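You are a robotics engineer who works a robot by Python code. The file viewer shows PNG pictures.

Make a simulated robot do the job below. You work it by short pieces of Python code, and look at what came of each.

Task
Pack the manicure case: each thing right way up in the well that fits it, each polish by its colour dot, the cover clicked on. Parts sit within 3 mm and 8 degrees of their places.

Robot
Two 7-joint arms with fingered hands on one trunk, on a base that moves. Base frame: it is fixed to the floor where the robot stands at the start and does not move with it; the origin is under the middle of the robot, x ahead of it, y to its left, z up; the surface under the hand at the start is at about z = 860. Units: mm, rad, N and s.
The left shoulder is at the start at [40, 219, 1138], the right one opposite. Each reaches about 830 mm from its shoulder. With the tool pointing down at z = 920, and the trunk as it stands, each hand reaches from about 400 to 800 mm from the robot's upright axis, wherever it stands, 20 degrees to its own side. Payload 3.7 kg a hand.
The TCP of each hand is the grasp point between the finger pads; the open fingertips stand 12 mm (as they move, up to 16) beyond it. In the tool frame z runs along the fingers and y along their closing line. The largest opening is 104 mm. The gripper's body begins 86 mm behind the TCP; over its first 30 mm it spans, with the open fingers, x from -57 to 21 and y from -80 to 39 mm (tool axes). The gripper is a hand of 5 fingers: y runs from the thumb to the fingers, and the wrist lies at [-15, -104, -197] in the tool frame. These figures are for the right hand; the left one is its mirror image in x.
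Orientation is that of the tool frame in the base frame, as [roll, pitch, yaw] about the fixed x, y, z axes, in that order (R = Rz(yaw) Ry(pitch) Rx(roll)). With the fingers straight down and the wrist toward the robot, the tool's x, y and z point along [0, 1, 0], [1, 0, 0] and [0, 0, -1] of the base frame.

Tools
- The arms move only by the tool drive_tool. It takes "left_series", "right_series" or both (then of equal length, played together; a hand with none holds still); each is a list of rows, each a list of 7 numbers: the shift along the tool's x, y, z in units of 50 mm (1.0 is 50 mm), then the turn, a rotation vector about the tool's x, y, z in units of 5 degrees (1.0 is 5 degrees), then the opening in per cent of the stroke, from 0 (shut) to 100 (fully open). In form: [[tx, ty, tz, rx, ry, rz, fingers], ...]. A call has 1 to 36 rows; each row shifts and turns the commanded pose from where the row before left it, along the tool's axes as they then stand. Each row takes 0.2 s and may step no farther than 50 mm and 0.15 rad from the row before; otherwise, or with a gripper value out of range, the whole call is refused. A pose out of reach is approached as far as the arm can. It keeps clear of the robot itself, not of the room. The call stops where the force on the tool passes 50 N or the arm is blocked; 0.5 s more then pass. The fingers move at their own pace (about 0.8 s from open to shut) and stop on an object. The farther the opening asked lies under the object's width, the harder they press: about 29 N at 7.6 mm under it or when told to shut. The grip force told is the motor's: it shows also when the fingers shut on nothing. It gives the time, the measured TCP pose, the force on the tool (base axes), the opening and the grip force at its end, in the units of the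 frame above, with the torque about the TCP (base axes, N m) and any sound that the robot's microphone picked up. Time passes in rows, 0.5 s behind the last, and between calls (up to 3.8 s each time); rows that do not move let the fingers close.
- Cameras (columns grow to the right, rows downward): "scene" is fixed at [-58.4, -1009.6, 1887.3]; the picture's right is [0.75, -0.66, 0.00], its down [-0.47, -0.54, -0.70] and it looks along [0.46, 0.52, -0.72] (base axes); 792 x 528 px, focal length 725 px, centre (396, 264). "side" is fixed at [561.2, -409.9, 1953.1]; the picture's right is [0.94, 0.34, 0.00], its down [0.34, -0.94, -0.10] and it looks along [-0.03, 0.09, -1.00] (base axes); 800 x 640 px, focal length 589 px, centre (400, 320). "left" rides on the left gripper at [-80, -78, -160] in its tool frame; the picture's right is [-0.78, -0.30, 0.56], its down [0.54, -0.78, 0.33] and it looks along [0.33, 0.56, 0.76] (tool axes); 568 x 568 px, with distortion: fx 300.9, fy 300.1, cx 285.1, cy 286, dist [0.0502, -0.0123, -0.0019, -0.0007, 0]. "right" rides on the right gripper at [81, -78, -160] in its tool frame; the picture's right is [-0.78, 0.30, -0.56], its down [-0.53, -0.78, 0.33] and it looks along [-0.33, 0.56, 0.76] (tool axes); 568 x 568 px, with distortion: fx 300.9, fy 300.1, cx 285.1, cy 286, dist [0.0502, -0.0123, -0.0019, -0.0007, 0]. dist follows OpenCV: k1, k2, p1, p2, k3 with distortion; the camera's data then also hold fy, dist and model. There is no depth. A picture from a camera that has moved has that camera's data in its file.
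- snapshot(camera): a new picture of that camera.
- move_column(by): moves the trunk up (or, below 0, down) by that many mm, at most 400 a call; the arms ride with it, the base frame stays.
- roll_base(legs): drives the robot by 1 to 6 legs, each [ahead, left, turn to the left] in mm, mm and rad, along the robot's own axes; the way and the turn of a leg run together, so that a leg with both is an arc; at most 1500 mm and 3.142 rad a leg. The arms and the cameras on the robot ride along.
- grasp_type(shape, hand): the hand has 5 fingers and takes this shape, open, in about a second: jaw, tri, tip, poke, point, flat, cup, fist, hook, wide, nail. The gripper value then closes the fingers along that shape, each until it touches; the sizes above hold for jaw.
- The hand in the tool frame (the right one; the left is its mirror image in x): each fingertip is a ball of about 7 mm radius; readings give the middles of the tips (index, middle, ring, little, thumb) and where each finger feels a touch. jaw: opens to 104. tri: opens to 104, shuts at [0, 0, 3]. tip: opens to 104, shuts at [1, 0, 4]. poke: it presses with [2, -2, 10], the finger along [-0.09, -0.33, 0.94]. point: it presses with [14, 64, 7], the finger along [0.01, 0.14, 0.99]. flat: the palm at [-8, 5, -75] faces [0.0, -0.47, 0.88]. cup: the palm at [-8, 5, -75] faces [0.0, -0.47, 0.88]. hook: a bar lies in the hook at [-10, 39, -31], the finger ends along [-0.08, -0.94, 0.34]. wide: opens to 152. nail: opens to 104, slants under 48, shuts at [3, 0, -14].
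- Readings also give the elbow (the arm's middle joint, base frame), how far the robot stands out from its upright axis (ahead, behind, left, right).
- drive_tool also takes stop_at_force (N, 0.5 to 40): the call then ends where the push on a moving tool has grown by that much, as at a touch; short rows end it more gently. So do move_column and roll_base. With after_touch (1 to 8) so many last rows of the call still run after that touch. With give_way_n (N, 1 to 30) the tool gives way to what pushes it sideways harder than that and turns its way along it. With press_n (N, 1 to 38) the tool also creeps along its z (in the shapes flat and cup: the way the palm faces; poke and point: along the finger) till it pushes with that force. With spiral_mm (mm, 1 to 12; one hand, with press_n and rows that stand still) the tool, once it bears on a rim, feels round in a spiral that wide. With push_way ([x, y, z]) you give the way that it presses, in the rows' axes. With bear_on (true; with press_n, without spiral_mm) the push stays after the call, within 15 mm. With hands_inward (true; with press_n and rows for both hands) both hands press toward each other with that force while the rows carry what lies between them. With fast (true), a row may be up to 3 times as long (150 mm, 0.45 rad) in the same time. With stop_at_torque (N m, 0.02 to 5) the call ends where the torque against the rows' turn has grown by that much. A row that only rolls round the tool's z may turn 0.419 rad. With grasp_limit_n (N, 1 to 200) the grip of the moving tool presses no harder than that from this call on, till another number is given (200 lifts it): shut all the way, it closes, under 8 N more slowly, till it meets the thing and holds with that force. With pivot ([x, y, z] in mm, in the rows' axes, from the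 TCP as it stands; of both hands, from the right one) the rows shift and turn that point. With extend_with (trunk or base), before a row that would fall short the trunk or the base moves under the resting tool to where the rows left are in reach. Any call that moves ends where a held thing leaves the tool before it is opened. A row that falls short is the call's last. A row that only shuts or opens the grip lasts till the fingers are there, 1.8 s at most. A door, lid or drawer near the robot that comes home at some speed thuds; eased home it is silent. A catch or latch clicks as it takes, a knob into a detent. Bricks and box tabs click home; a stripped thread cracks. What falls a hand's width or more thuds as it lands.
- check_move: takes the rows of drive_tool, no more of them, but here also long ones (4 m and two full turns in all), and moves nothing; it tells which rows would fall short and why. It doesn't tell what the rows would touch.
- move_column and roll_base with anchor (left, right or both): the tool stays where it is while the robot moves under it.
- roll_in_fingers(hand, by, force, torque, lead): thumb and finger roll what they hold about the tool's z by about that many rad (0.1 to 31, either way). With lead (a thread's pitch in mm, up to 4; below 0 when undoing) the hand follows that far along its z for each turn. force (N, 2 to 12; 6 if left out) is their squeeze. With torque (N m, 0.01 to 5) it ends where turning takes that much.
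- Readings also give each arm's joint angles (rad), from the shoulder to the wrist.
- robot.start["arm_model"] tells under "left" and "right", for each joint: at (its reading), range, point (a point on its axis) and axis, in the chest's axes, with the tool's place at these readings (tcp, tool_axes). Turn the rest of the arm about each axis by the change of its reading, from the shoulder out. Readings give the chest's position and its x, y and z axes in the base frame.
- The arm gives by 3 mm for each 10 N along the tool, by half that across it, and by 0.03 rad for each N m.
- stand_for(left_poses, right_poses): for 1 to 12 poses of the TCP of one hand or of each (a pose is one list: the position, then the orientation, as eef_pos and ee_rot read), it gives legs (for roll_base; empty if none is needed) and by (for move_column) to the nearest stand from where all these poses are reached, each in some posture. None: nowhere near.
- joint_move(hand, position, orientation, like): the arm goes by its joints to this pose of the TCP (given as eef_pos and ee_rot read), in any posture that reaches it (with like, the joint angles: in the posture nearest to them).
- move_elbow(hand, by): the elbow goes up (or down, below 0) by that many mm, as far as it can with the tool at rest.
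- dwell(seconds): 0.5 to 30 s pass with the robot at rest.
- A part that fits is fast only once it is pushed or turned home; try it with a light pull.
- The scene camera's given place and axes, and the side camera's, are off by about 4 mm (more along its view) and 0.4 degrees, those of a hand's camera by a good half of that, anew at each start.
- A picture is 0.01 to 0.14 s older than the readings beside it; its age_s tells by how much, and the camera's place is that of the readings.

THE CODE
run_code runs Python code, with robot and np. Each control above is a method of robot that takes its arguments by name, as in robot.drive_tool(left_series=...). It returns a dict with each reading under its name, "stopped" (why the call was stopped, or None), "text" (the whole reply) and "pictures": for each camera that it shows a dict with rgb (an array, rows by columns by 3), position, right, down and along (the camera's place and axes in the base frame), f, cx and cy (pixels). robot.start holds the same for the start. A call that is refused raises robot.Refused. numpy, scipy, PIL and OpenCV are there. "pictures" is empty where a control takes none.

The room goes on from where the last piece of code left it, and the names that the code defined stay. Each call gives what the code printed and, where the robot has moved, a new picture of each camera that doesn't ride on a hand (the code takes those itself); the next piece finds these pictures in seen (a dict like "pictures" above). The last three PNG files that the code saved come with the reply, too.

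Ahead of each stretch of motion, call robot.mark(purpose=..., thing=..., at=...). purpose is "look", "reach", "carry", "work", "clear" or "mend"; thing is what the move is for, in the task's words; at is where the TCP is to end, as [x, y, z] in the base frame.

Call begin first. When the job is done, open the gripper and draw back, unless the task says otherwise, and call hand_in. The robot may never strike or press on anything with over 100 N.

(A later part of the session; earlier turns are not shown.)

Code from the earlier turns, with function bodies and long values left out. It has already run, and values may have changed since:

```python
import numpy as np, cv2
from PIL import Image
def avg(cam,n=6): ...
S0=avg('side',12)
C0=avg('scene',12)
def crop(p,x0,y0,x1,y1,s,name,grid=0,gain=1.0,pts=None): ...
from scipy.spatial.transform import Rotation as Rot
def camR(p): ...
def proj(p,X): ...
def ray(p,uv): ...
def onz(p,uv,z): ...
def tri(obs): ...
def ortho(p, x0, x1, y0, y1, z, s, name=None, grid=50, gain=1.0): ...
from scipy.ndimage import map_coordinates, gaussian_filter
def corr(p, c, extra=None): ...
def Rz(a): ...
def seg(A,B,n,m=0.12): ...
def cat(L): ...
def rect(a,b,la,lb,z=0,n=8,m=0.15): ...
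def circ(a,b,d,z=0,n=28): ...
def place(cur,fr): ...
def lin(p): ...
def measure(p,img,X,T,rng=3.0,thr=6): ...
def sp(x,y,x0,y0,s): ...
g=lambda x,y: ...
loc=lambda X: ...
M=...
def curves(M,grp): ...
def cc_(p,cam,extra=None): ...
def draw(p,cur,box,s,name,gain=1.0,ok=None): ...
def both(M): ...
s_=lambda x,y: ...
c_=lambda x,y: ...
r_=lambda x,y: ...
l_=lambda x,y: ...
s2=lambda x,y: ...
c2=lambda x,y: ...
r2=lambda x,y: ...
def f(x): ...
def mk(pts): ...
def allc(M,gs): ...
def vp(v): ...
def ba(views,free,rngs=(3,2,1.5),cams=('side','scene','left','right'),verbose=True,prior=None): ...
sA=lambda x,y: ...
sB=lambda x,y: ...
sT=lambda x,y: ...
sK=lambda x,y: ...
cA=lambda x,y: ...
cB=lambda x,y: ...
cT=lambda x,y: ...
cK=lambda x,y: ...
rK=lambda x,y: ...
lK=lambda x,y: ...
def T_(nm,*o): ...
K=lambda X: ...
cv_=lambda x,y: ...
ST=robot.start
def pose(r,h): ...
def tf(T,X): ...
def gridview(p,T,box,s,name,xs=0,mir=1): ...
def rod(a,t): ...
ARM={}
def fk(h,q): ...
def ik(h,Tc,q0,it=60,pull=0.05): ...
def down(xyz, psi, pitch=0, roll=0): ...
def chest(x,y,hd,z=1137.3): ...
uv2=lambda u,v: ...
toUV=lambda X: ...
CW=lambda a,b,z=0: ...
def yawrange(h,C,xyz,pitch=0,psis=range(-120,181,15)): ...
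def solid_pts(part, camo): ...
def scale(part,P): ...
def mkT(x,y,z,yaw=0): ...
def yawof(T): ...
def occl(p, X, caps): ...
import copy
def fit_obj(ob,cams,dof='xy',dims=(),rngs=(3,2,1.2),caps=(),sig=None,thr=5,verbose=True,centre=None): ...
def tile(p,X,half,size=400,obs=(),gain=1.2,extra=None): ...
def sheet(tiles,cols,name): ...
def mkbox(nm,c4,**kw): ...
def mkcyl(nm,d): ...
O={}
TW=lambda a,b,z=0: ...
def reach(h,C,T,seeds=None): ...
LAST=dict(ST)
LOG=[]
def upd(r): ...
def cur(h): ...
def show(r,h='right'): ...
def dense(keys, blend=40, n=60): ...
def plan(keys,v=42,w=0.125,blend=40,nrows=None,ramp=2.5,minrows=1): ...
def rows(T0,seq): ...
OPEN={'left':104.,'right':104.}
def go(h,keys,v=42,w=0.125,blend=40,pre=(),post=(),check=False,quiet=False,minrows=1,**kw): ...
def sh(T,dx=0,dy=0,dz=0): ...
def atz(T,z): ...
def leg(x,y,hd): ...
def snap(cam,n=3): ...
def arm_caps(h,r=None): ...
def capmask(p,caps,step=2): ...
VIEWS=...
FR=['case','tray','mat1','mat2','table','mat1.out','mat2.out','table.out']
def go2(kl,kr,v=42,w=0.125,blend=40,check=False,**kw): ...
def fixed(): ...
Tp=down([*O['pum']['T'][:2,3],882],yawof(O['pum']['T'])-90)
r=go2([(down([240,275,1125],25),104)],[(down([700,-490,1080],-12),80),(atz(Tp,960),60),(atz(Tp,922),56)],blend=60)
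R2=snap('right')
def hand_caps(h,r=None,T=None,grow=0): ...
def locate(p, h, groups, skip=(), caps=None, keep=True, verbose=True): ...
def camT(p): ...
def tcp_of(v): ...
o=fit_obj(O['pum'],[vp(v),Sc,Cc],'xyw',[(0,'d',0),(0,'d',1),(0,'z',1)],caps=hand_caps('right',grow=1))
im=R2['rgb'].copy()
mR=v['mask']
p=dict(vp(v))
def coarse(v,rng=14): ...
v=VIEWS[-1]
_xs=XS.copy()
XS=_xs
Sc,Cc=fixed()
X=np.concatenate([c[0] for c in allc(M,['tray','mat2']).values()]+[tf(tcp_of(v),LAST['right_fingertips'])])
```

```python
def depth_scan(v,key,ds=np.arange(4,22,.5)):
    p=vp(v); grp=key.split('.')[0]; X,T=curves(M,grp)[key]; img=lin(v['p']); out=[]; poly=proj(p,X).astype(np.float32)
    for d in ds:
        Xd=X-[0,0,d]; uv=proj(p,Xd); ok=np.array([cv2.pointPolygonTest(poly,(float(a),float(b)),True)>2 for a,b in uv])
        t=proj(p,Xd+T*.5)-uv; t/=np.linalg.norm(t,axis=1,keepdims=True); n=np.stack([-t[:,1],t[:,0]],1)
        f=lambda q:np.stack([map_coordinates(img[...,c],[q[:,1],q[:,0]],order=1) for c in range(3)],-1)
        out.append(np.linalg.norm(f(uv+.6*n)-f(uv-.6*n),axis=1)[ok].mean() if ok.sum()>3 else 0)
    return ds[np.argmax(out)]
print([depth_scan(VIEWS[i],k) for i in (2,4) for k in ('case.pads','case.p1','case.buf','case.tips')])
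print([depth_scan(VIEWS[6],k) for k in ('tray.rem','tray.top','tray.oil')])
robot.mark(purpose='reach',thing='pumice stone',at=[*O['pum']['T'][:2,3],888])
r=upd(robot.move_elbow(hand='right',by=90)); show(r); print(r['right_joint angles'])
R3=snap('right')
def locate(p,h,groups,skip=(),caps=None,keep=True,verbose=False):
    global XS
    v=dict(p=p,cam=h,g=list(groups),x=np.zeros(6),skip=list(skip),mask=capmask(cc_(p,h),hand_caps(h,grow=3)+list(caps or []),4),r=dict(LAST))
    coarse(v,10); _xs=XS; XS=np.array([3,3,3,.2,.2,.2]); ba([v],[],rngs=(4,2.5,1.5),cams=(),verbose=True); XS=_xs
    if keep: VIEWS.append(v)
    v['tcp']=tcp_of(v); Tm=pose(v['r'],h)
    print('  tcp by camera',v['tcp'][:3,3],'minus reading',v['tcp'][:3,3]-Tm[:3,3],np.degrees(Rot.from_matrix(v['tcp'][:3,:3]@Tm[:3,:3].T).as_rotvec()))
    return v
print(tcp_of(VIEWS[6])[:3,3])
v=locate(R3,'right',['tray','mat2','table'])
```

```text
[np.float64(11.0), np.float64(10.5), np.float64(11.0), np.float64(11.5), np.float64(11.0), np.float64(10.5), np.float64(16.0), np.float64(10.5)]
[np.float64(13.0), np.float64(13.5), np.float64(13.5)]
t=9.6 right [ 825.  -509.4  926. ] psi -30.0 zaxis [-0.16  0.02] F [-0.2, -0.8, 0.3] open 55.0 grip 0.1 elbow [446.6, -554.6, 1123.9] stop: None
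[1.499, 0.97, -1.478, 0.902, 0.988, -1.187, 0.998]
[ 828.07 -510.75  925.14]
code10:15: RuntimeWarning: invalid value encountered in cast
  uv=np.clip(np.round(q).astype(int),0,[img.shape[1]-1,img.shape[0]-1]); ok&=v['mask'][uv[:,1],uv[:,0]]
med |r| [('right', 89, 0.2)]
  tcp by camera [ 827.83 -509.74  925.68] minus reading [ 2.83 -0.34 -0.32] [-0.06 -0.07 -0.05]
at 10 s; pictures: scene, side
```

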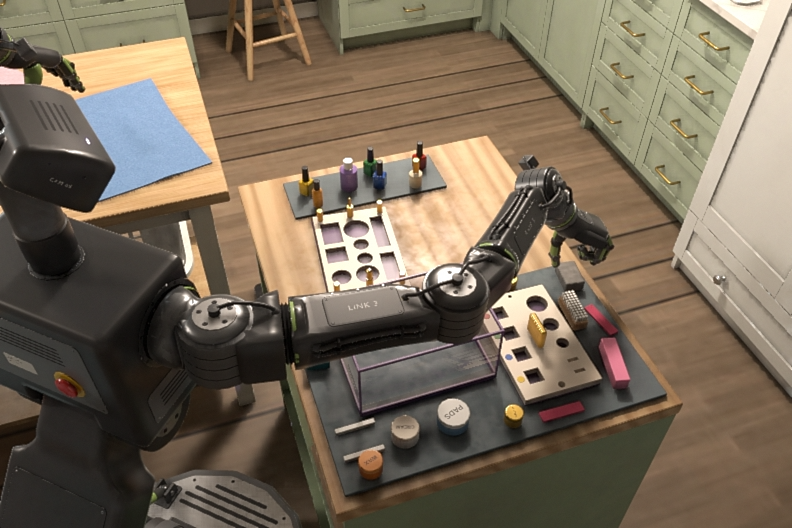

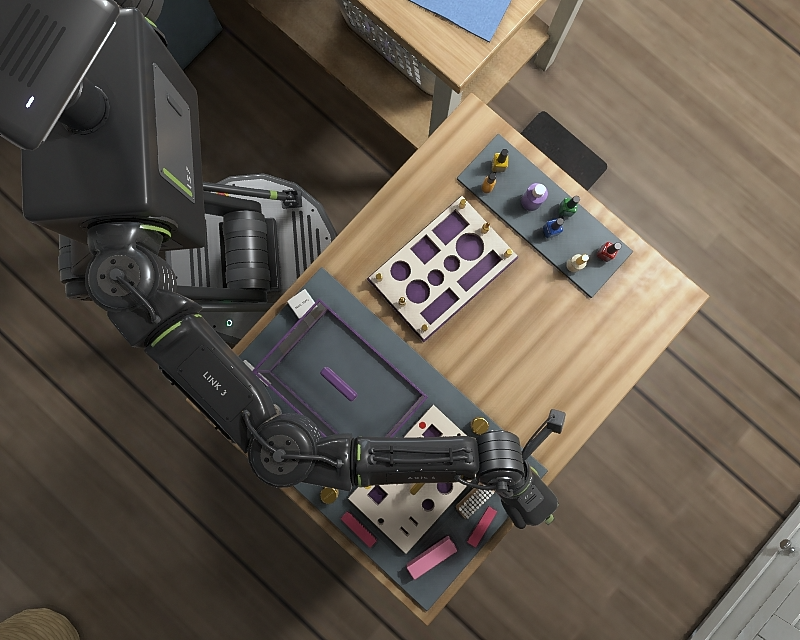

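```python
def chestT(r=None):
    r=r or LAST; T=np.eye(4); U,_,Vt=np.linalg.svd(np.array(r['chest axes']).T); T[:3,:3]=U@Vt; T[:3,3]=r['chest position']; return T
def sim(h,seq,q=None,C=None,pull=0.0):
    q=np.array(LAST[h+'_joint angles'] if q is None else q,float); C=chestT() if C is None else C; Ci=np.linalg.inv(C); out=[]
    for T,o in seq:
        q,e,Ps=ik(h,Ci@T,q,14,pull); out.append((q.copy(),e,tf(C,Ps[3]),tf(C,Ps[5]),tf(C,Ps[1])))
    return out
T0=down([461.1,-443.1,1139.2],25.05); Tp=down([827.9,-510.3,882],-30.2)
seq=plan([(T0,104),(down([700,-490,1080],-12),80),(atz(Tp,960),60),(atz(Tp,922),56)],blend=60)
for pull in (0,0.02,0.05):
    o=sim('right',seq,[1.147,1.785,-0.354,2.246,1.815,-1.573,0.588],pull=pull); print(pull,o[-1][0],o[-1][2])
def go(h,keys,v=42,w=0.125,blend=40,pre=(),post=(),check=False,quiet=False,minrows=1,T0=None,**kw):
    Tr=cur(h); T0=here(h) if T0 is None else T0; seq=[(T0,o) for o in pre]; o0=pre[-1] if len(pre) else OPEN[h]
    seq+=plan([(T0,o0)]+list(keys),v,w,blend,minrows=minrows) if len(keys) else []
    Te=seq[-1][0] if seq else T0; seq+=[(Te,o) for o in post]
    rw=rows(T0,seq)
    if check:
        o=sim(h,seq); m=ARM[h]; print(len(rw),'rows; elbow z',np.array([a[2][2] for a in o]).astype(int),'err %.1f'%max(a[1] for a in o),'margin',np.min([np.minimum(a[0]-m['lo'],m['hi']-a[0]) for a in o],0),'end elbow',o[-1][2])
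        if check==2: print(robot.check_move(**{h+'_series':rw[:36]})['text'])
        return seq
    r=upd(robot.drive_tool(**{h+'_series':rw},**kw)); OPEN[h]=seq[-1][1]; LOG.append((h,seq[-1][0],pose(r,h),r['stopped']))
    D=T0@np.linalg.inv(Tr); OFF[h]=T0[:3,3]-Tr[:3,3]
    if not quiet:
        show(r,h); Tm=here(h); print('    rows',len(rw),'err',Tm[:3,3]-Te[:3,3],np.degrees(Rot.from_matrix(Tm[:3,:3]@Te[:3,:3].T).as_rotvec()))
    return r
OFF={'left':np.zeros(3),'right':np.zeros(3)}
def here(h): return sh(cur(h),*OFF[h])
def show(r,h='right'):
    T=pose(r,h); print('t=%.1f'%r['clock'],h,T[:3,3]+OFF[h],'psi %.1f'%np.degrees(np.arctan2(T[1,1],T[0,1])),'zaxis',np.degrees(T[:2,2]),'F',r[h+'_wrist_force'],'open',r[h+'_opening'],'grip',r[h+'_gripper_force'],'elbow',r[h+'_elbow'],'stop:',r['stopped'])
    extra=[l for l in r['text'].split('\n') if not l.startswith(('clock','left_','right_','trunk travel','robot x','stands out','chest ','left joints','right joints'))]
    extra+=[l for l in r['text'].split('\n') if l.startswith(h+'_') and l.split(':')[0] not in ST]
    if extra: print('   ',extra)
o=fit_obj(O['pum'],[vp(v),Sc,Cc],'xyw',[(0,'d',0),(0,'d',1),(0,'z',1)],caps=hand_caps('right',grow=1)); O['pum']=o
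Tp=down([*o['T'][:2,3],888.2],yawof(o['T'])-90)
r=go('right',[(Tp,52)],v=25,T0=v['tcp'],post=[0],grasp_limit_n=8)
print(r['right_fingertips'])
R4=snap('right'); v4=locate(R4,'right',['tray','mat2','table'],caps=[(O['pum']['T'][:3,3],O['pum']['T'][:3,3]+[0,0,15],25)])
o=fit_obj(O['pum'],[vp(v4)],'xyw',caps=hand_caps('right',grow=1))
sheet([tile(vp(v4),Tp[:3,3],90,700,[o],extra=tf(v4['tcp'],r['right_fingertips']))],1,'a.png')
```

```text
0 [ 1.14  0.84 -0.65  0.88  0.5  -1.35  0.79] [ 449.05 -531.23 1059.88]
0.02 [ 1.19  0.87 -0.77  0.88  0.59 -1.33  0.83] [ 448.68 -537.87 1069.6 ]
0.05 [-1.13  2.39  0.38  0.88  1.83 -0.76  1.08] [ 454.88 -510.69 1220.64]
pum pos [ 826.92 -509.07  866.62] yaw 59.9 tilt [0. 0.] d [-0.5  -0.04  0.14] dims [57.63 36.59 23.11] sd [0.09 0.12 0.28] [(0, 73, 0.33), (2, 81, 0.28)]
t=12.2 right [ 827.53 -509.74  887.78] psi -30.0 zaxis [-0.21  0.05] F [-0.8, 0.6, 0.4] open 32.9 grip 8.7 elbow [444.5, -556.6, 1108.7] stop: None
    ['right_touch: [[9.0, 17.2, 4.0], [-8.9, 18.1, 3.6], -, -, [0.4, -20.9, 3.1]]']
    rows 5 err [ 0.61 -0.67 -0.42] [0.05 0.21 0.08]
[[8.6, 22.8, 4.3], [-8.2, 23.6, 3.2], [-25.4, -6.9, -61.0], [-36.3, -8.1, -66.3], [0.6, -25.1, 3.4]]
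med |r| [('right', 53, 0.29)]
  tcp by camera [ 827.71 -509.39  888.26] minus reading [3.01 0.01 0.16] [-0.03 -0.16 -0.08]
pum pos [ 825.5  -508.14  866.62] yaw 59.5 tilt [0. 0.] d [-1.42  0.93 -0.45] dims [] sd [0.11 0.11 0.35] [(0, 46, 0.18)]
at 12 s; pictures: scene, side, a.png
```

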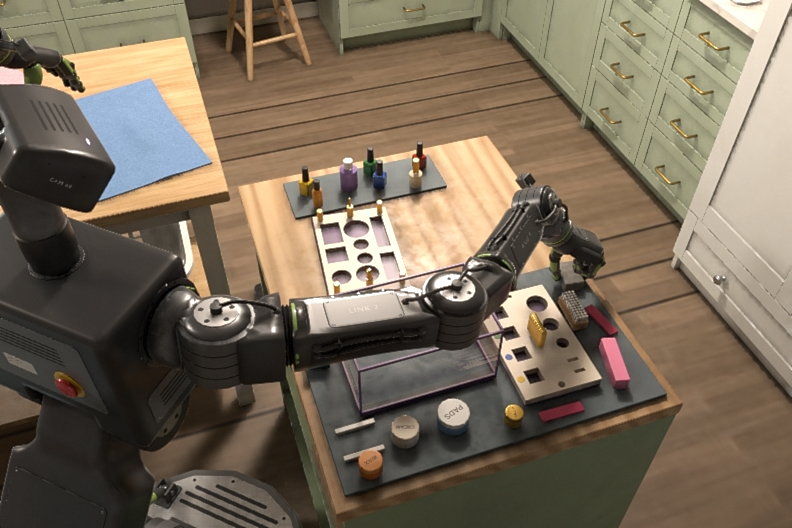

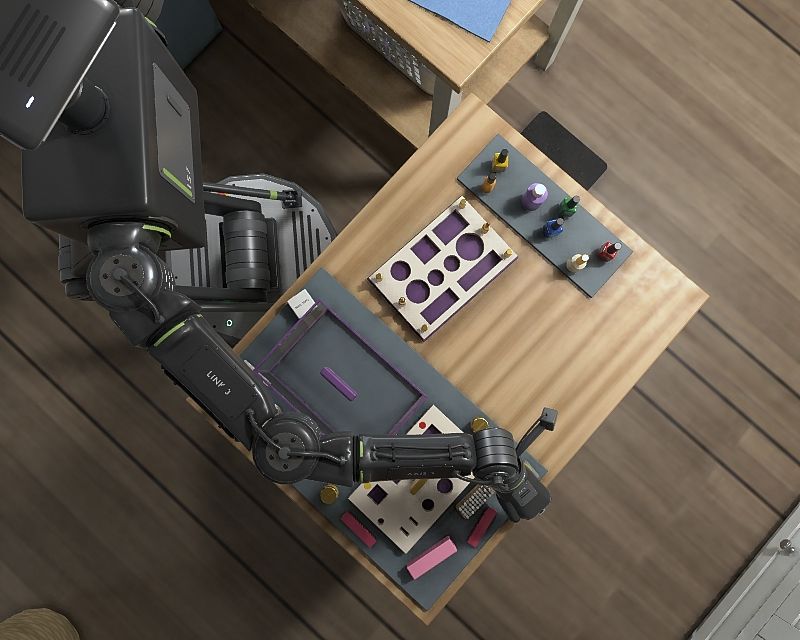

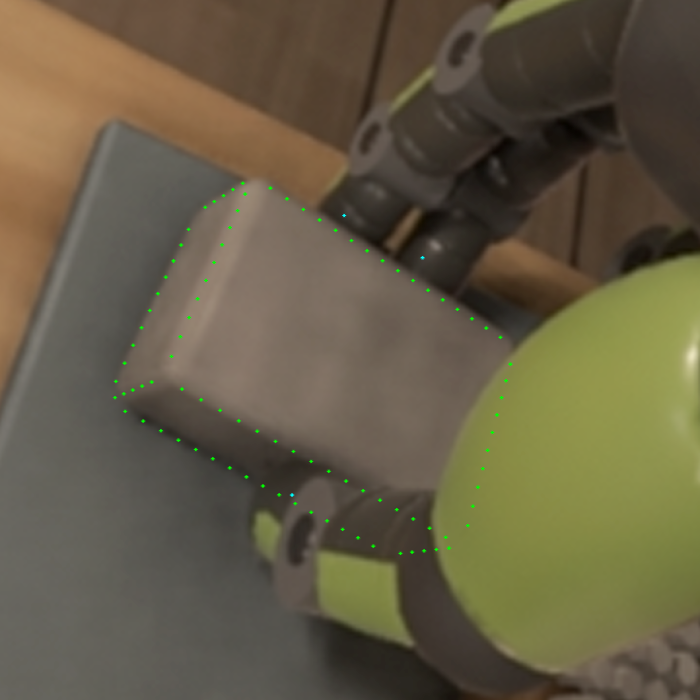

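```python
def well(grp,nm,dyaw=0):
    w_=M[grp+'.'+nm]; f=M[grp]; return mkT(*(f[:3]+Rz(np.radians(f[3]))@[w_[0],w_[1],0]),f[3]+dyaw)
HELD={}
def hold(h,ob,Ttcp): HELD[h]=dict(ob=copy.deepcopy(ob),G=np.linalg.inv(Ttcp)@ob['T']); print('  in hand',HELD[h]['G'][:3,3])
def tcp_for(h,Tob): return Tob@np.linalg.inv(HELD[h]['G'])
hold('right',o,v4['tcp'])
Th=tcp_for('right',sh(well('case','pum'),dz=7)); T0=v4['tcp']
keys=[(atz(T0,975),0),(down([720,-270,985],-25),0),(atz(Th,975),0),(Th,0)]
seq=go('right',keys,T0=T0,check=1,blend=[45,120,40])
```

```text
in hand [-0.02 -2.51 21.64]
17 rows; elbow z [1112 1121 1136 1142 1142 1143 1144 1144 1145 1145 1144 1143 1141 1140 1123 1110 1106] err 0.6 margin [1.37 0.78 1.03 0.84 1.86 0.02 0.91] end elbow [ 478.49 -375.5  1106.65]
at 12 s; pictures: none, as the robot has not moved
```

```python
def okmove(h,keys,T0=None,**kw):
    T0=here(h) if T0 is None else T0; seq=plan([(T0,OPEN[h])]+list(keys),**kw); t=robot.check_move(**{h+'_series':rows(T0,seq)[:36]})['text']
    if 'every row is in reach' not in t: print(t)
    return 'every row is in reach' in t
def look_held(h,groups,dof='xyw',skip=(),caps=(),size=700,half=110,use_fixed=False,sig=None):
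    p=snap(h); H=HELD[h]; ob=copy.deepcopy(H['ob']); ob['T']=cur(h)@H['G']
    pa=ob['parts'][0]; L=max(pa['d'][0]-pa['d'][-1],0)/2; rr=max(pa['d'][-1],pa['z'][1]-pa['z'][0])*.72; zc=(pa['z'][0]+pa['z'][1])/2
    v=locate(p,h,groups,skip,caps=[(tf(ob['T'],[-L,0,zc]),tf(ob['T'],[L,0,zc]),rr)]+list(caps))
    ob['T']=v['tcp']@H['G']; ob=fit_obj(ob,[vp(v)],dof,caps=hand_caps(h,T=v['tcp'],grow=1),sig=sig,centre=v['tcp'][:3,3])
    X=np.concatenate([c[0] for c in allc(M,groups[:1]).values()])
    return v,ob,tile(vp(v),ob['T'][:3,3]+[0,0,10],half,size,[ob],extra=X)
if okmove('right',keys,T0,blend=[45,120,40]):
    robot.mark(purpose='carry',thing='pumice stone',at=list(Th[:3,3]-[0,0,18]))
    r=go('right',keys,T0=T0,blend=[45,120,40]); print(r['right_joint angles'],r['right_fingertips'])
    v,ob,im=look_held('right',['case','mat1','mat2'],half=150,size=900); sheet([im],1,'a.png')
    print('off well',(ob['T'][:3,3]-well('case','pum')[:3,3]))
```

```text
t=16.7 right [ 561.71 -117.89  903.46] psi -28.1 zaxis [-0.03  0.02] F [-0.4, 0.2, 0.3] open 31.8 grip 8.3 elbow [476.5, -370.2, 1165.3] stop: None
    ['right_touch: [[9.5, 17.8, 4.1], [-7.4, 17.9, 3.0], -, -, [-0.1, -19.3, 2.4]]']
    rows 17 err [ 2.44  0.33 -3.76] [-0.01 -0.01 -0.15]
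[1.686, 0.358, -1.834, 1.653, 1.145, -1.731, 2.217] [[8.6, 22.8, 4.3], [-7.1, 23.7, 3.9], [-24.9, -3.8, -65.8], [-37.1, -5.2, -69.9], [0.6, -25.1, 3.4]]
med |r| [('right', 126, 0.34)]
  tcp by camera [ 559.71 -115.74  902.84] minus reading [ 1.01  2.16 -0.46] [ 0.01  0.16 -0.08]
pum pos [ 558.96 -113.82  881.21] yaw 62.4 tilt [ 0.15 -0.  ] d [1.57 0.79 1.01] dims [] sd [0.1  0.1  0.26] [(0, 54, 0.43)]
off well [1.94 3.24 2.63]
at 17 s; pictures: scene, side, a.png
```

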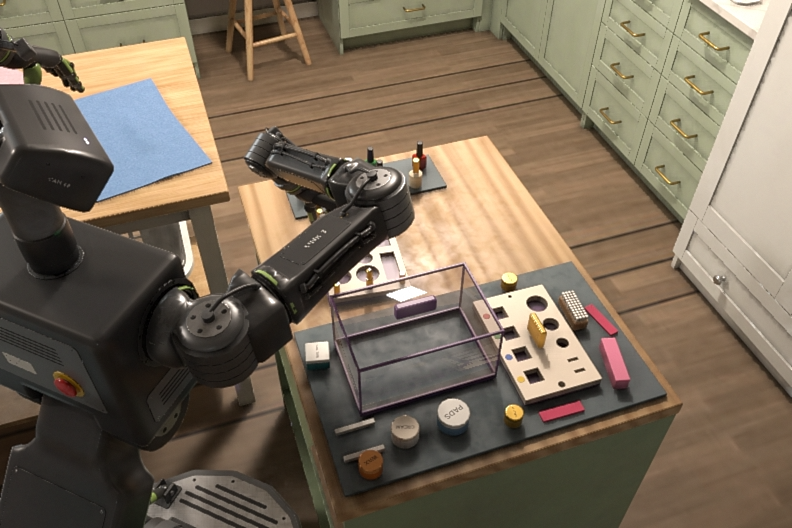

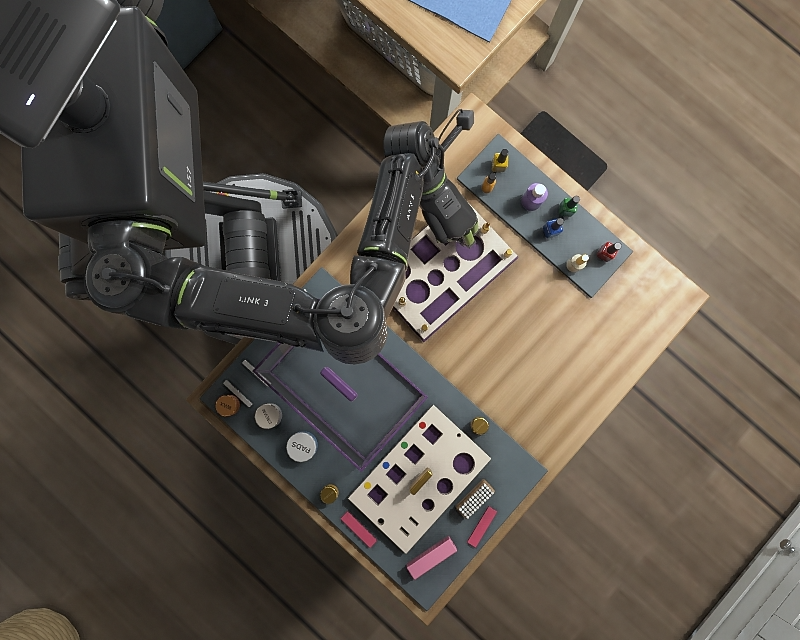

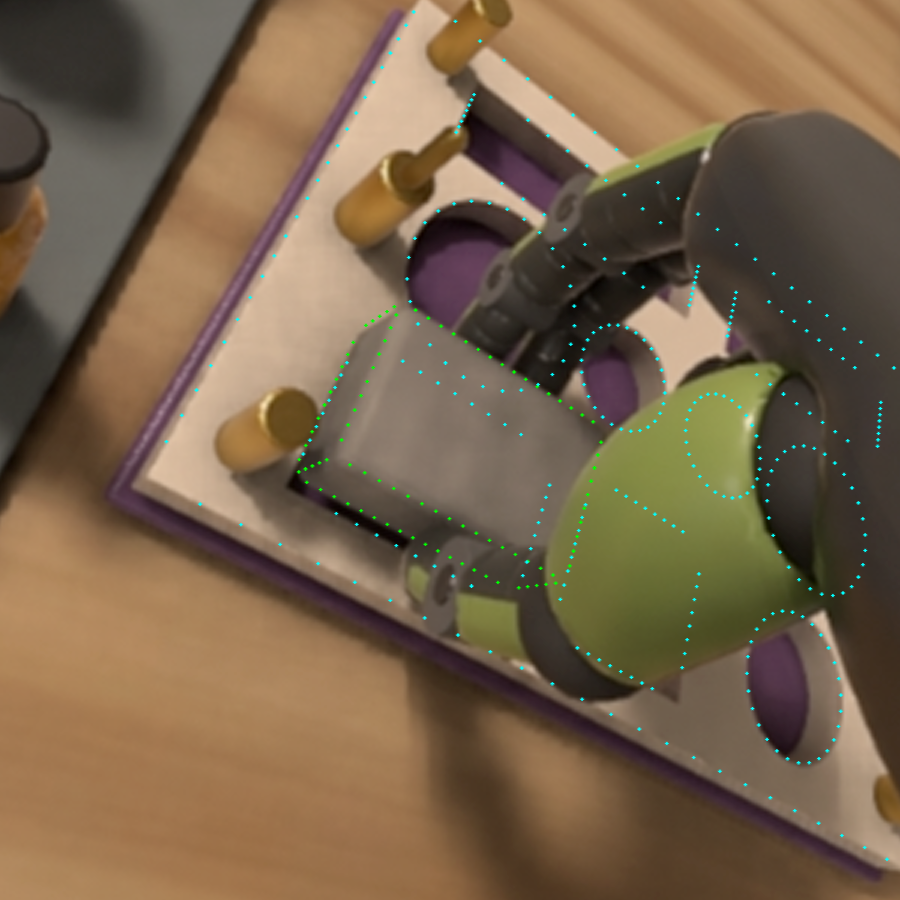

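```python
FC=[k for k in M if k.startswith('case')]
s=ba(VIEWS,FR+[k for k in FC if k!='case'],rngs=(2.5,1.5),prior=lambda:np.array([(M['mat1'][2]-M['mat2'][2])/0.3]))
for k in FR[:5]+FC: print(k,M[k])
for w_ in VIEWS[2:]: print(w_['cam'],w_['x'])
v['tcp']=tcp_of(v); v4['tcp']=tcp_of(v4); Sc,Cc=fixed()
o4=copy.deepcopy(o); o4['T'][2,3]=M['mat2'][2]+.6
o4=fit_obj(o4,[vp(v4)],'xyw',caps=hand_caps('right',v4['r'],T=v4['tcp'],grow=1)); hold('right',o4,v4['tcp'])
ob=copy.deepcopy(o4); ob['T']=v['tcp']@HELD['right']['G']; ob=fit_obj(ob,[vp(v)],'xyw',caps=hand_caps('right',T=v['tcp'],grow=1))
X=np.concatenate([c[0] for c in allc(M,['case']).values()])
sheet([tile(vp(v4),v4['tcp'][:3,3]+[0,0,-5],65,700,[o4],gain=1.5),tile(vp(v),v['tcp'][:3,3]+[0,0,-5],65,700,[ob],extra=X,gain=1.5)],2,'a.png')
print('off well',(ob['T'][:3,3]-well('case','pum')[:3,3]))
```

```text
med |r| [('side', 1098, 0.08), ('scene', 1029, 0.12), ('left', 377, 0.09), ('right', 513, 0.08), ('left', 317, 0.1), ('right', 459, 0.08), ('right', 91, 0.18), ('right', 89, 0.21), ('right', 51, 0.28), ('right', 127, 0.17)]
side [ 0.35 -2.31 -5.64 -0.17 -0.02 -0.11]
scene [-1.97 -0.02  6.12  0.34  0.18 -0.32]
left [-0.99  1.87 -1.75 -0.06 -0.01  0.1 ]
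right [-1.71 -0.71 -0.39  0.01  0.    0.14]
case [ 568.11 -191.84  879.21   61.59]
tray [ 656.61 -568.42  885.34   67.03]
mat1 [715.59 -29.46 866.88 -22.58]
mat2 [ 550.86 -525.99  866.69  -22.11]
table [ 631.03 -327.8   859.47  -22.13]
case [ 568.11 -191.84  879.21   61.59]
case.out [234.11 153.74]
case.pum [60.15 46.3  61.42 39.45]
case.tips [-3.1  46.29 41.24 41.34]
case.buf [ 45.2  -50.19  91.45  26.25]
case.brush [-54.12 -50.19  73.06  29.23]
case.pads [62.25 -5.02 53.15]
case.p1 [16.02 -5.96 30.93]
case.p2 [-24.15  -5.99  30.96]
case.cream [-66.23  -2.96  44.78]
case.wax [-64.31  47.26  37.88]
left [-0.36  0.45 -0.93 -0.04 -0.04  0.04]
right [-0.34  1.52 -1.37  0.02 -0.11  0.03]
left [-0.14  0.48  0.65 -0.01  0.03  0.03]
right [ 0.52  1.62 -0.16 -0.11  0.02 -0.07]
right [ 0.01 -1.03  0.84  0.07  0.03  0.01]
right [ 0.11 -1.07  0.75  0.06  0.04  0.01]
right [ 0.16 -1.3   0.21  0.1   0.04  0.09]
right [-1.31 -0.1  -0.33 -0.12 -0.01  0.02]
pum pos [ 824.74 -507.86  867.29] yaw 61.1 tilt [0. 0.] d [-0.76  0.28  1.69] dims [] sd [0.09 0.12 0.28] [(0, 53, 0.47)]
  in hand [ 0.75 -2.2  21.27]
pum pos [ 557.99 -113.72  881.49] yaw 62.3 tilt [ 0.05 -0.01] d [ 1.2   1.15 -0.69] dims [] sd [0.09 0.1  0.25] [(0, 57, 0.38)]
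off well [1.99 3.18 2.28]
at 17 s; pictures: a.png
```

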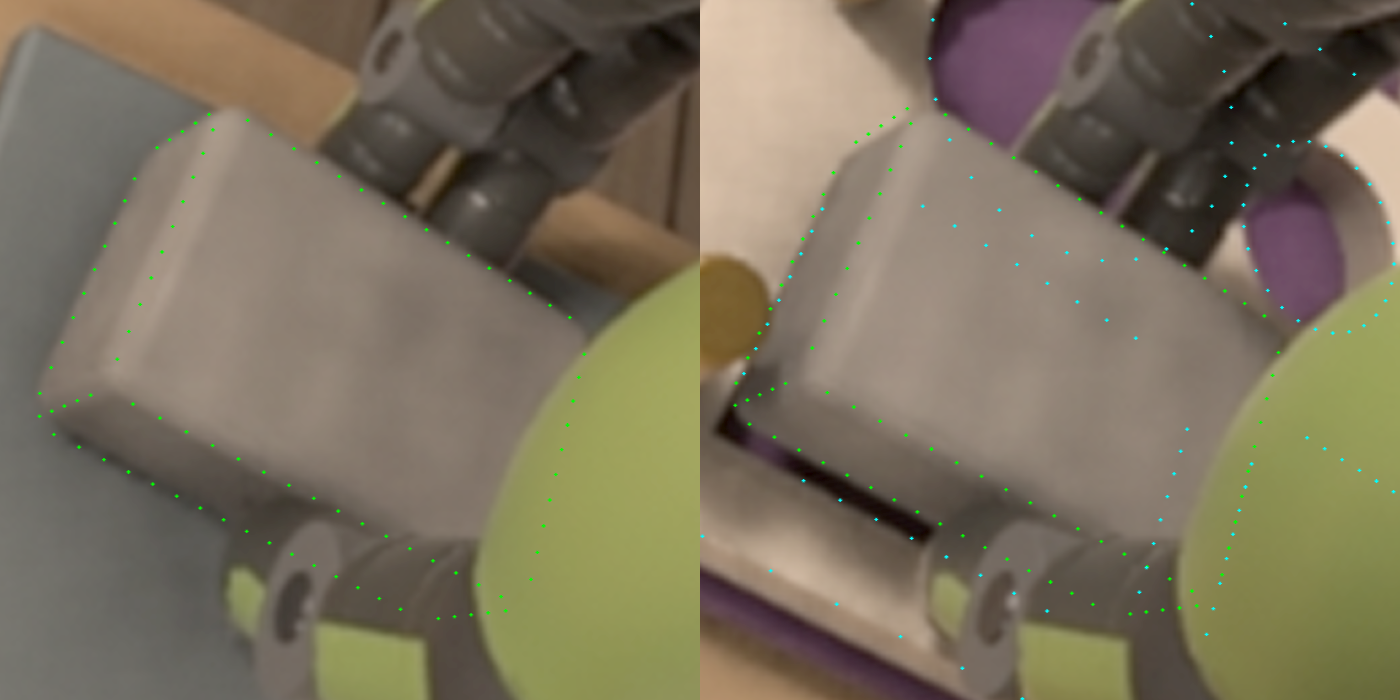

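```python
_solid_pts=solid_pts
def solid_pts(part,camo):
    P,Tn,lab=_solid_pts(part,camo); off=np.zeros_like(P)
    if len(P) and 'r' in part:
        X=_scale(part,P); vw=X-camo; n=np.cross(Tn,vw); n/=np.linalg.norm(n,axis=1,keepdims=True)
        if part['k']=='box': sg=np.sign(P-[0,0,.5])*(1-np.abs(Tn))
        else:
            sg=np.c_[P[:,:2]*2,np.sign(P[:,2]-.5)]; sg[lab==2]=0
        n*=np.sign((n*sg).sum(1))[:,None]; off=n-sg
        if part['k']=='cyl': off[lab==2]=0
        if part.get('rb',1)==0: off[lab==0]=0
    return np.c_[P,off],Tn,lab
def _scale(part,P):
    d=part['d']; return np.stack([P[:,0]*d[0],P[:,1]*d[-1],part['z'][0]+P[:,2]*(part['z'][1]-part['z'][0])],1)
def scale(part,P): return _scale(part,P)+P[:,3:]*part.get('r',[0])[0]
ZM=867.0
o=copy.deepcopy(O['pum']); o['parts']=[dict(k='box',d=[59.3,37.3],z=[0,22.5],r=[3.],inner=0,m=6)]; o['T'][2,3]=ZM
o=fit_obj(o,[vp(VIEWS[6]),vp(VIEWS[7]),Sc,Cc],'xyw',[(0,'z',1),(0,'r',0)],caps=hand_caps('right',VIEWS[7]['r'],grow=1)[:0])
o=fit_obj(o,[vp(VIEWS[6]),vp(VIEWS[7]),Sc,Cc],'xyw',[(0,'z',1),(0,'r',0),(0,'d',0),(0,'d',1)],rngs=(1.5,1.2))
o4=fit_obj(o,[vp(v4)],'xyw',caps=hand_caps('right',v4['r'],T=v4['tcp'],grow=1)); hold('right',o4,v4['tcp'])
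ob=copy.deepcopy(o4); ob['T']=v['tcp']@HELD['right']['G']; ob=fit_obj(ob,[vp(v)],'xyw',caps=hand_caps('right',T=v['tcp'],grow=1))
sheet([tile(vp(VIEWS[7]),o['T'][:3,3]+[0,0,10],55,500,[o],gain=1.5),tile(vp(v4),v4['tcp'][:3,3]+[0,0,-5],65,500,[o4],gain=1.5),tile(vp(v),v['tcp'][:3,3]+[0,0,-5],65,500,[ob],extra=X,gain=1.5)],3,'a.png')
print('off well',(ob['T'][:3,3]-well('case','pum')[:3,3]))
```

```text
pum pos [ 826.42 -509.04  867.  ] yaw 60.1 tilt [0. 0.] d [-0.5   0.04  0.2 ] dims [24.26  4.3 ] sd [0.06 0.1  0.24] [(0, 54, 0.2), (1, 55, 0.27), (2, 62, 0.31), (3, 62, 0.23)]
pum pos [ 826.5  -509.07  867.  ] yaw 59.5 tilt [0. 0.] d [ 0.08 -0.03 -0.65] dims [22.91 -0.38 57.17 34.7 ] sd [0.05 0.11 0.22] [(0, 55, 0.15), (1, 56, 0.18), (2, 63, 0.33), (3, 57, 0.25)]
pum pos [ 825.7  -508.81  867.  ] yaw 60.6 tilt [0. 0.] d [-0.79  0.25  1.17] dims [] sd [0.08 0.1  0.32] [(0, 34, 0.13)]
  in hand [ 0.41 -0.89 21.56]
pum pos [ 558.56 -115.    881.2 ] yaw 62.5 tilt [ 0.05 -0.01] d [0.78 0.79 0.06] dims [] sd [0.1  0.12 0.42] [(0, 27, 0.18)]
off well [2.56 1.91 1.99]
at 17 s; pictures: a.png
```

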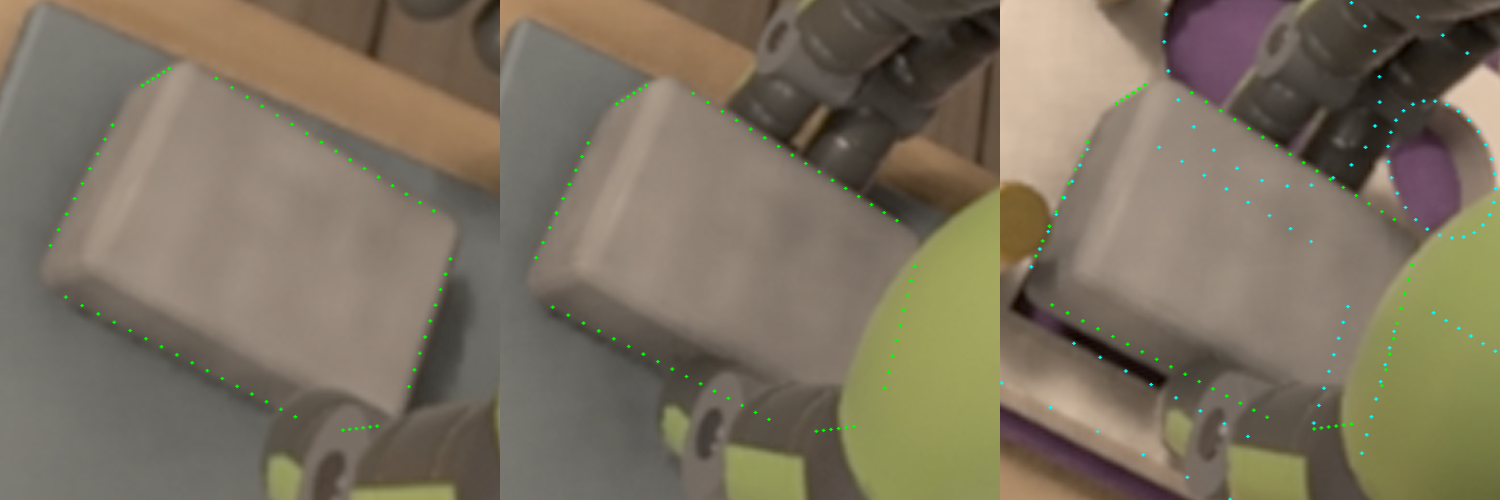

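```python
ob['parts']=[dict(k='box',d=[59.3,37.3],z=[0,23.5],r=[3.5],inner=0,m=6)]
ob=fit_obj(ob,[vp(v)],'xyw',caps=hand_caps('right',T=v['tcp'],grow=1),rngs=(2,1.5,1.2)); print('off well',(ob['T'][:3,3]-well('case','pum')[:3,3]))
hold('right',ob,v['tcp'])
def touch(h,r=None):
    r=r or LAST; t=r.get(h+'_touch'); return t
print(touch('right'))
def lower(h,v,Tw,depth,force=4,above=2.0):
    # centre over the well, then straight down
    Tin=tcp_for(h,sh(Tw,dz=-depth)); T0=v['tcp']; zrim=Tin[2,3]+depth; za=min(T0[2,3],zrim+above)
    keys=[(atz(Tin,za),OPEN[h]),(Tin,OPEN[h])]
    seq=[(atz(Tin,za+(T0[2,3]-za)*.4),OPEN[h]),(atz(Tin,za),OPEN[h])]; n=int(np.ceil((za-Tin[2,3])/4))
    seq+=[(atz(Tin,z),OPEN[h]) for z in np.linspace(za,Tin[2,3],n+1)[1:]]
    OFF[h]=T0[:3,3]-cur(h)[:3,3]
    r=upd(robot.drive_tool(**{h+'_series':rows(T0,seq)},stop_at_force=force)); show(r,h); e=here(h)[:3,3]-Tin[:3,3]; print('   err',e,'depth reached %.1f'%(depth-e[2]))
    return r,depth-e[2]
def level(h,ob,Ttcp,Tw):
    # treat the held thing as upright as the hand holds it; only heading and place are corrected
    T=ob['T'].copy(); T[:3,:3]=Rz(np.radians(yawof(T))); o=dict(ob); o['T']=T; hold(h,o,Ttcp)
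level('right',ob,v['tcp'],None)
r,d=lower('right',v,well('case','pum'),9.8)
v5,ob5,im=look_held('right',['case','mat1'],half=100,size=700); sheet([im],1,'a.png')
print('off well',(ob5['T'][:3,3]-well('case','pum')[:3,3]))
```

```text
pum pos [ 558.02 -114.77  881.2 ] yaw 64.4 tilt [ 0.05 -0.01] d [-0.54  0.23  1.88] dims [] sd [0.13 0.15 0.48] [(0, 26, 0.26)]
off well [2.02 2.13 1.99]
  in hand [ 1.42 -1.16 21.56]
[[9.5, 17.8, 4.1], [-7.4, 17.9, 3.0], None, None, [-0.1, -19.3, 2.4]]
  in hand [ 1.42 -1.16 21.56]
t=18.4 right [ 555.72 -117.59  897.15] psi -30.9 zaxis [-0.09 -0.21] F [0.0, -1.1, -0.8] open 33.6 grip 7.9 elbow [478.5, -364.5, 1160.7] stop: stopped in row 5 (right hand): the force on the tool changed by as much as was asked; the commanded pose now lies on the row's line, as far along as the tool got
    ["stopped in row 5 (right hand): the force on the tool changed by as much as was asked; the commanded pose now lies on the row's line, as far along as the tool got", 'right_touch: [[8.7, 18.3, 3.7], [-8.3, 18.2, 3.9], -, -, [-0.5, -20.5, 3.6]]']
   err [-0.59  1.15  6.19] depth reached 3.6
med |r| [('right', 100, 0.12)]
  tcp by camera [ 556.5  -117.86  895.81] minus reading [ 0.5   1.04 -1.89] [ 0.08  0.11 -0.05]
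pum pos [ 556.66 -116.97  874.25] yaw 64.6 tilt [0.07 0.19] d [ 0.59 -0.86  2.92] dims [] sd [0.16 0.19 0.54] [(0, 24, 0.5)]
off well [ 0.66 -0.07 -4.96]
at 18 s; pictures: scene, side, a.png
```

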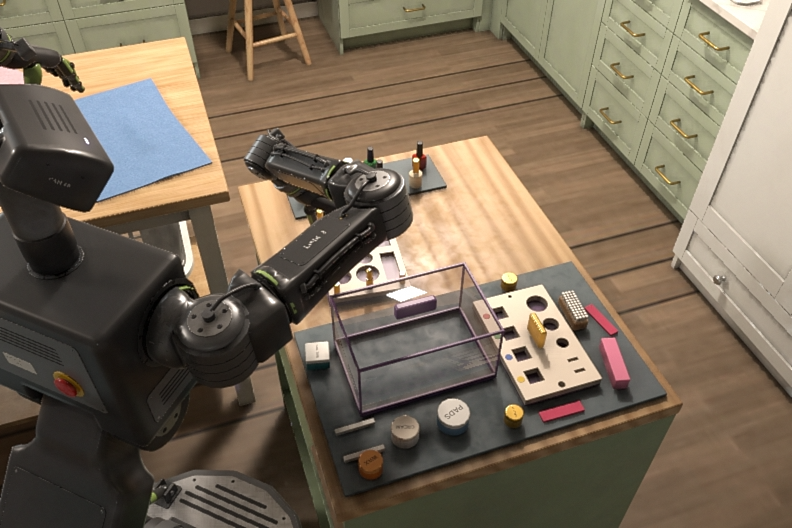

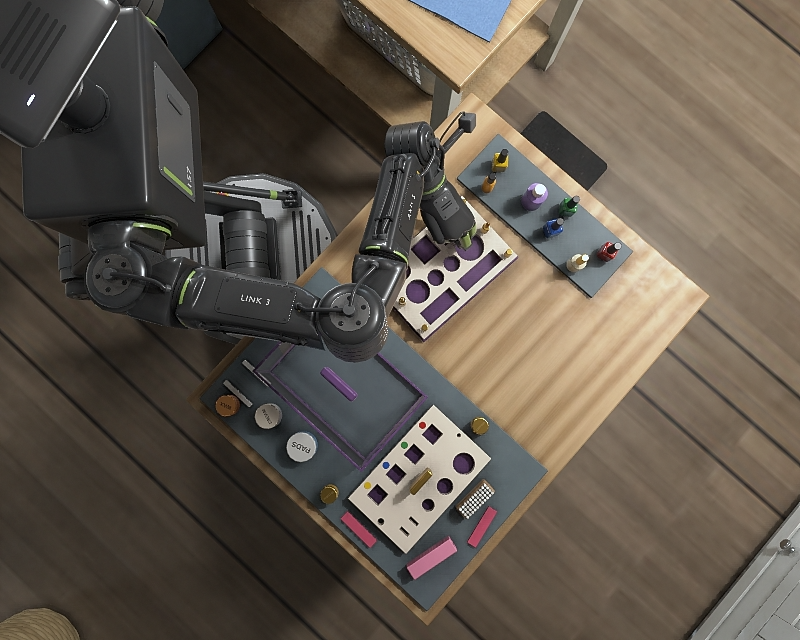

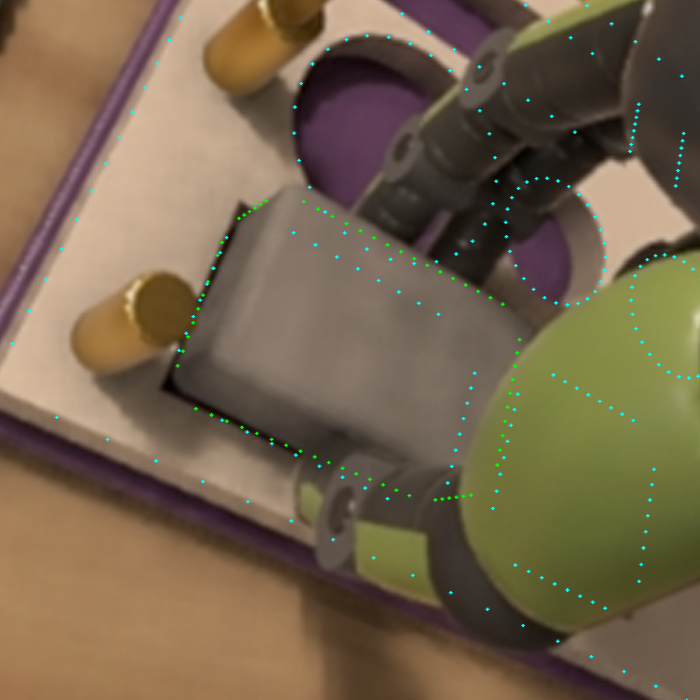

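```python
a=crop(v['p'],180,260,320,420,5,None,0,1.5); b=crop(v5['p'],180,260,320,420,5,None,0,1.5)
S_=snap('side',4); c=crop(S_,415,190,495,270,10,None,0,1.3)
Image.fromarray(np.hstack([a,b,c])).save('a.png')
```

```text
at 18 s; pictures: none, as the robot has not moved
```

```python
print(a.shape,b.shape,c.shape)
Image.fromarray(np.hstack([a,b,c])).save('cmp1.png')
```

```text
(800, 700, 3) (800, 700, 3) (800, 800, 3)
at 18 s; pictures: none, as the robot has not moved
```

View /workdir/runs/start0/cmp1.png

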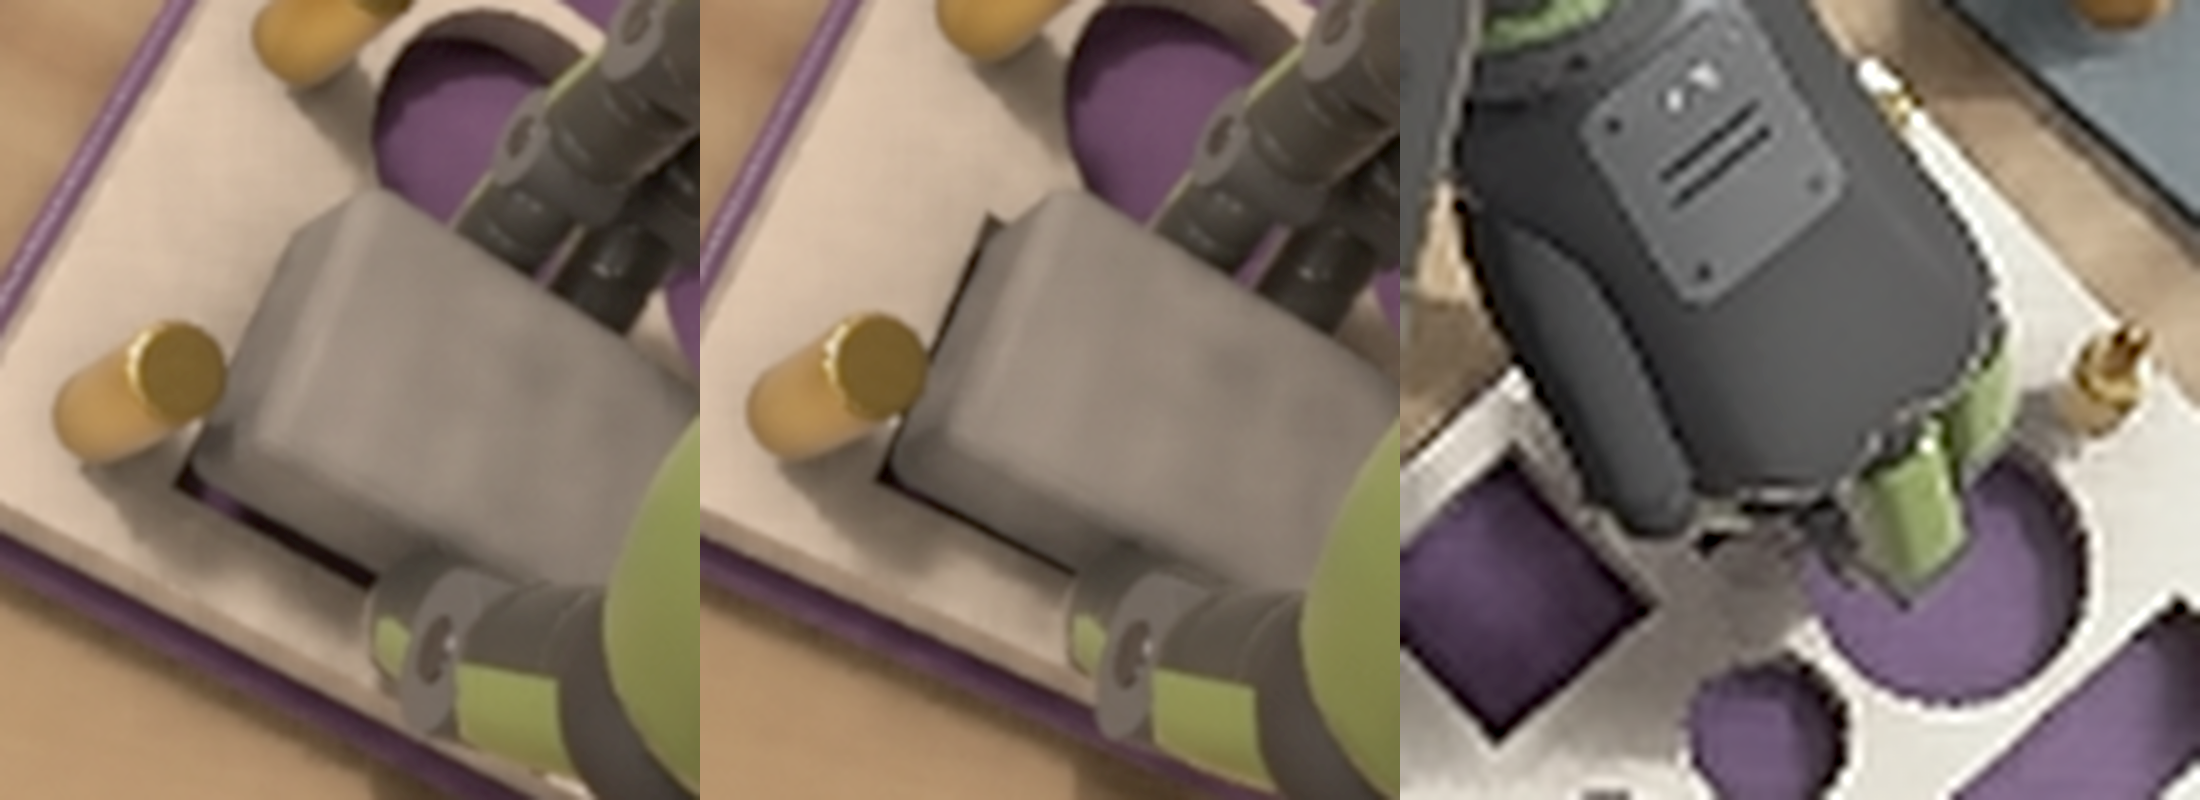

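```python
def turn(T,deg):
    T=T.copy(); T[:3,:3]=Rz(np.radians(deg))@T[:3,:3]; return T
def steps(h,T0,Ts,op=None,**kw):
    OFF[h]=T0[:3,3]-cur(h)[:3,3]; op=[OPEN[h]]*len(Ts) if op is None else op
    r=upd(robot.drive_tool(**{h+'_series':rows(T0,list(zip(Ts,op)))},**kw)); OPEN[h]=op[-1]; show(r,h); return r
def show(r,h='right'):
    T=pose(r,h); print('t=%.1f'%r['clock'],h,T[:3,3]+OFF[h],'psi %.1f'%np.degrees(np.arctan2(T[1,1],T[0,1])),'zax',np.degrees(T[:2,2]),'F',r[h+'_wrist_force'],'open',r[h+'_opening'],'grip',r[h+'_gripper_force'],'elb',np.round(r[h+'_elbow']),'stop:',r['stopped'] and r['stopped'][:90])
    extra=[l for l in r['text'].split('\n') if not l.startswith(('clock','left_','right_','trunk travel','robot x','stands out','chest ','left joints','right joints','stopped in'))]
    extra+=[l for l in r['text'].split('\n') if l.startswith(h+'_') and l.split(':')[0] not in ST]
    if extra: print('   ',extra)
T0=v5['tcp']; T1=turn(sh(T0,0.24,0.44,0),1.5)
r=steps('right',T0,[sh(T1,dz=-.5),sh(T1,dz=-2.5),sh(T1,dz=-4.8)],stop_at_force=5)
v6,ob6,im=look_held('right',['case','mat1'],half=100,size=700)
Image.fromarray(np.hstack([b,crop(v6['p'],180,260,320,420,5,None,0,1.5)])).save('a.png')
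```

```text
t=19.3 right [ 557.   -118.06  891.31] psi -29.5 zax [ 0.08 -0.04] F [0.6, -0.1, 0.3] open 33.6 grip 7.8 elb [ 475. -370. 1158.] stop: None
    ['right_touch: [[9.1, 18.0, 3.8], [-9.0, 17.5, 4.4], -, -, [-0.3, -19.9, 3.1]]']
med |r| [('right', 95, 0.16)]
  tcp by camera [ 557.13 -118.88  893.23] minus reading [0.63 0.22 0.03] [ 0.17 -0.12 -0.11]
pum pos [ 557.87 -117.51  871.68] yaw 61.9 tilt [-0.32 -0.07] d [ 0.93 -0.49 -1.11] dims [] sd [0.12 0.12 0.38] [(0, 27, 0.2)]
at 19 s; pictures: scene, side, a.png
```

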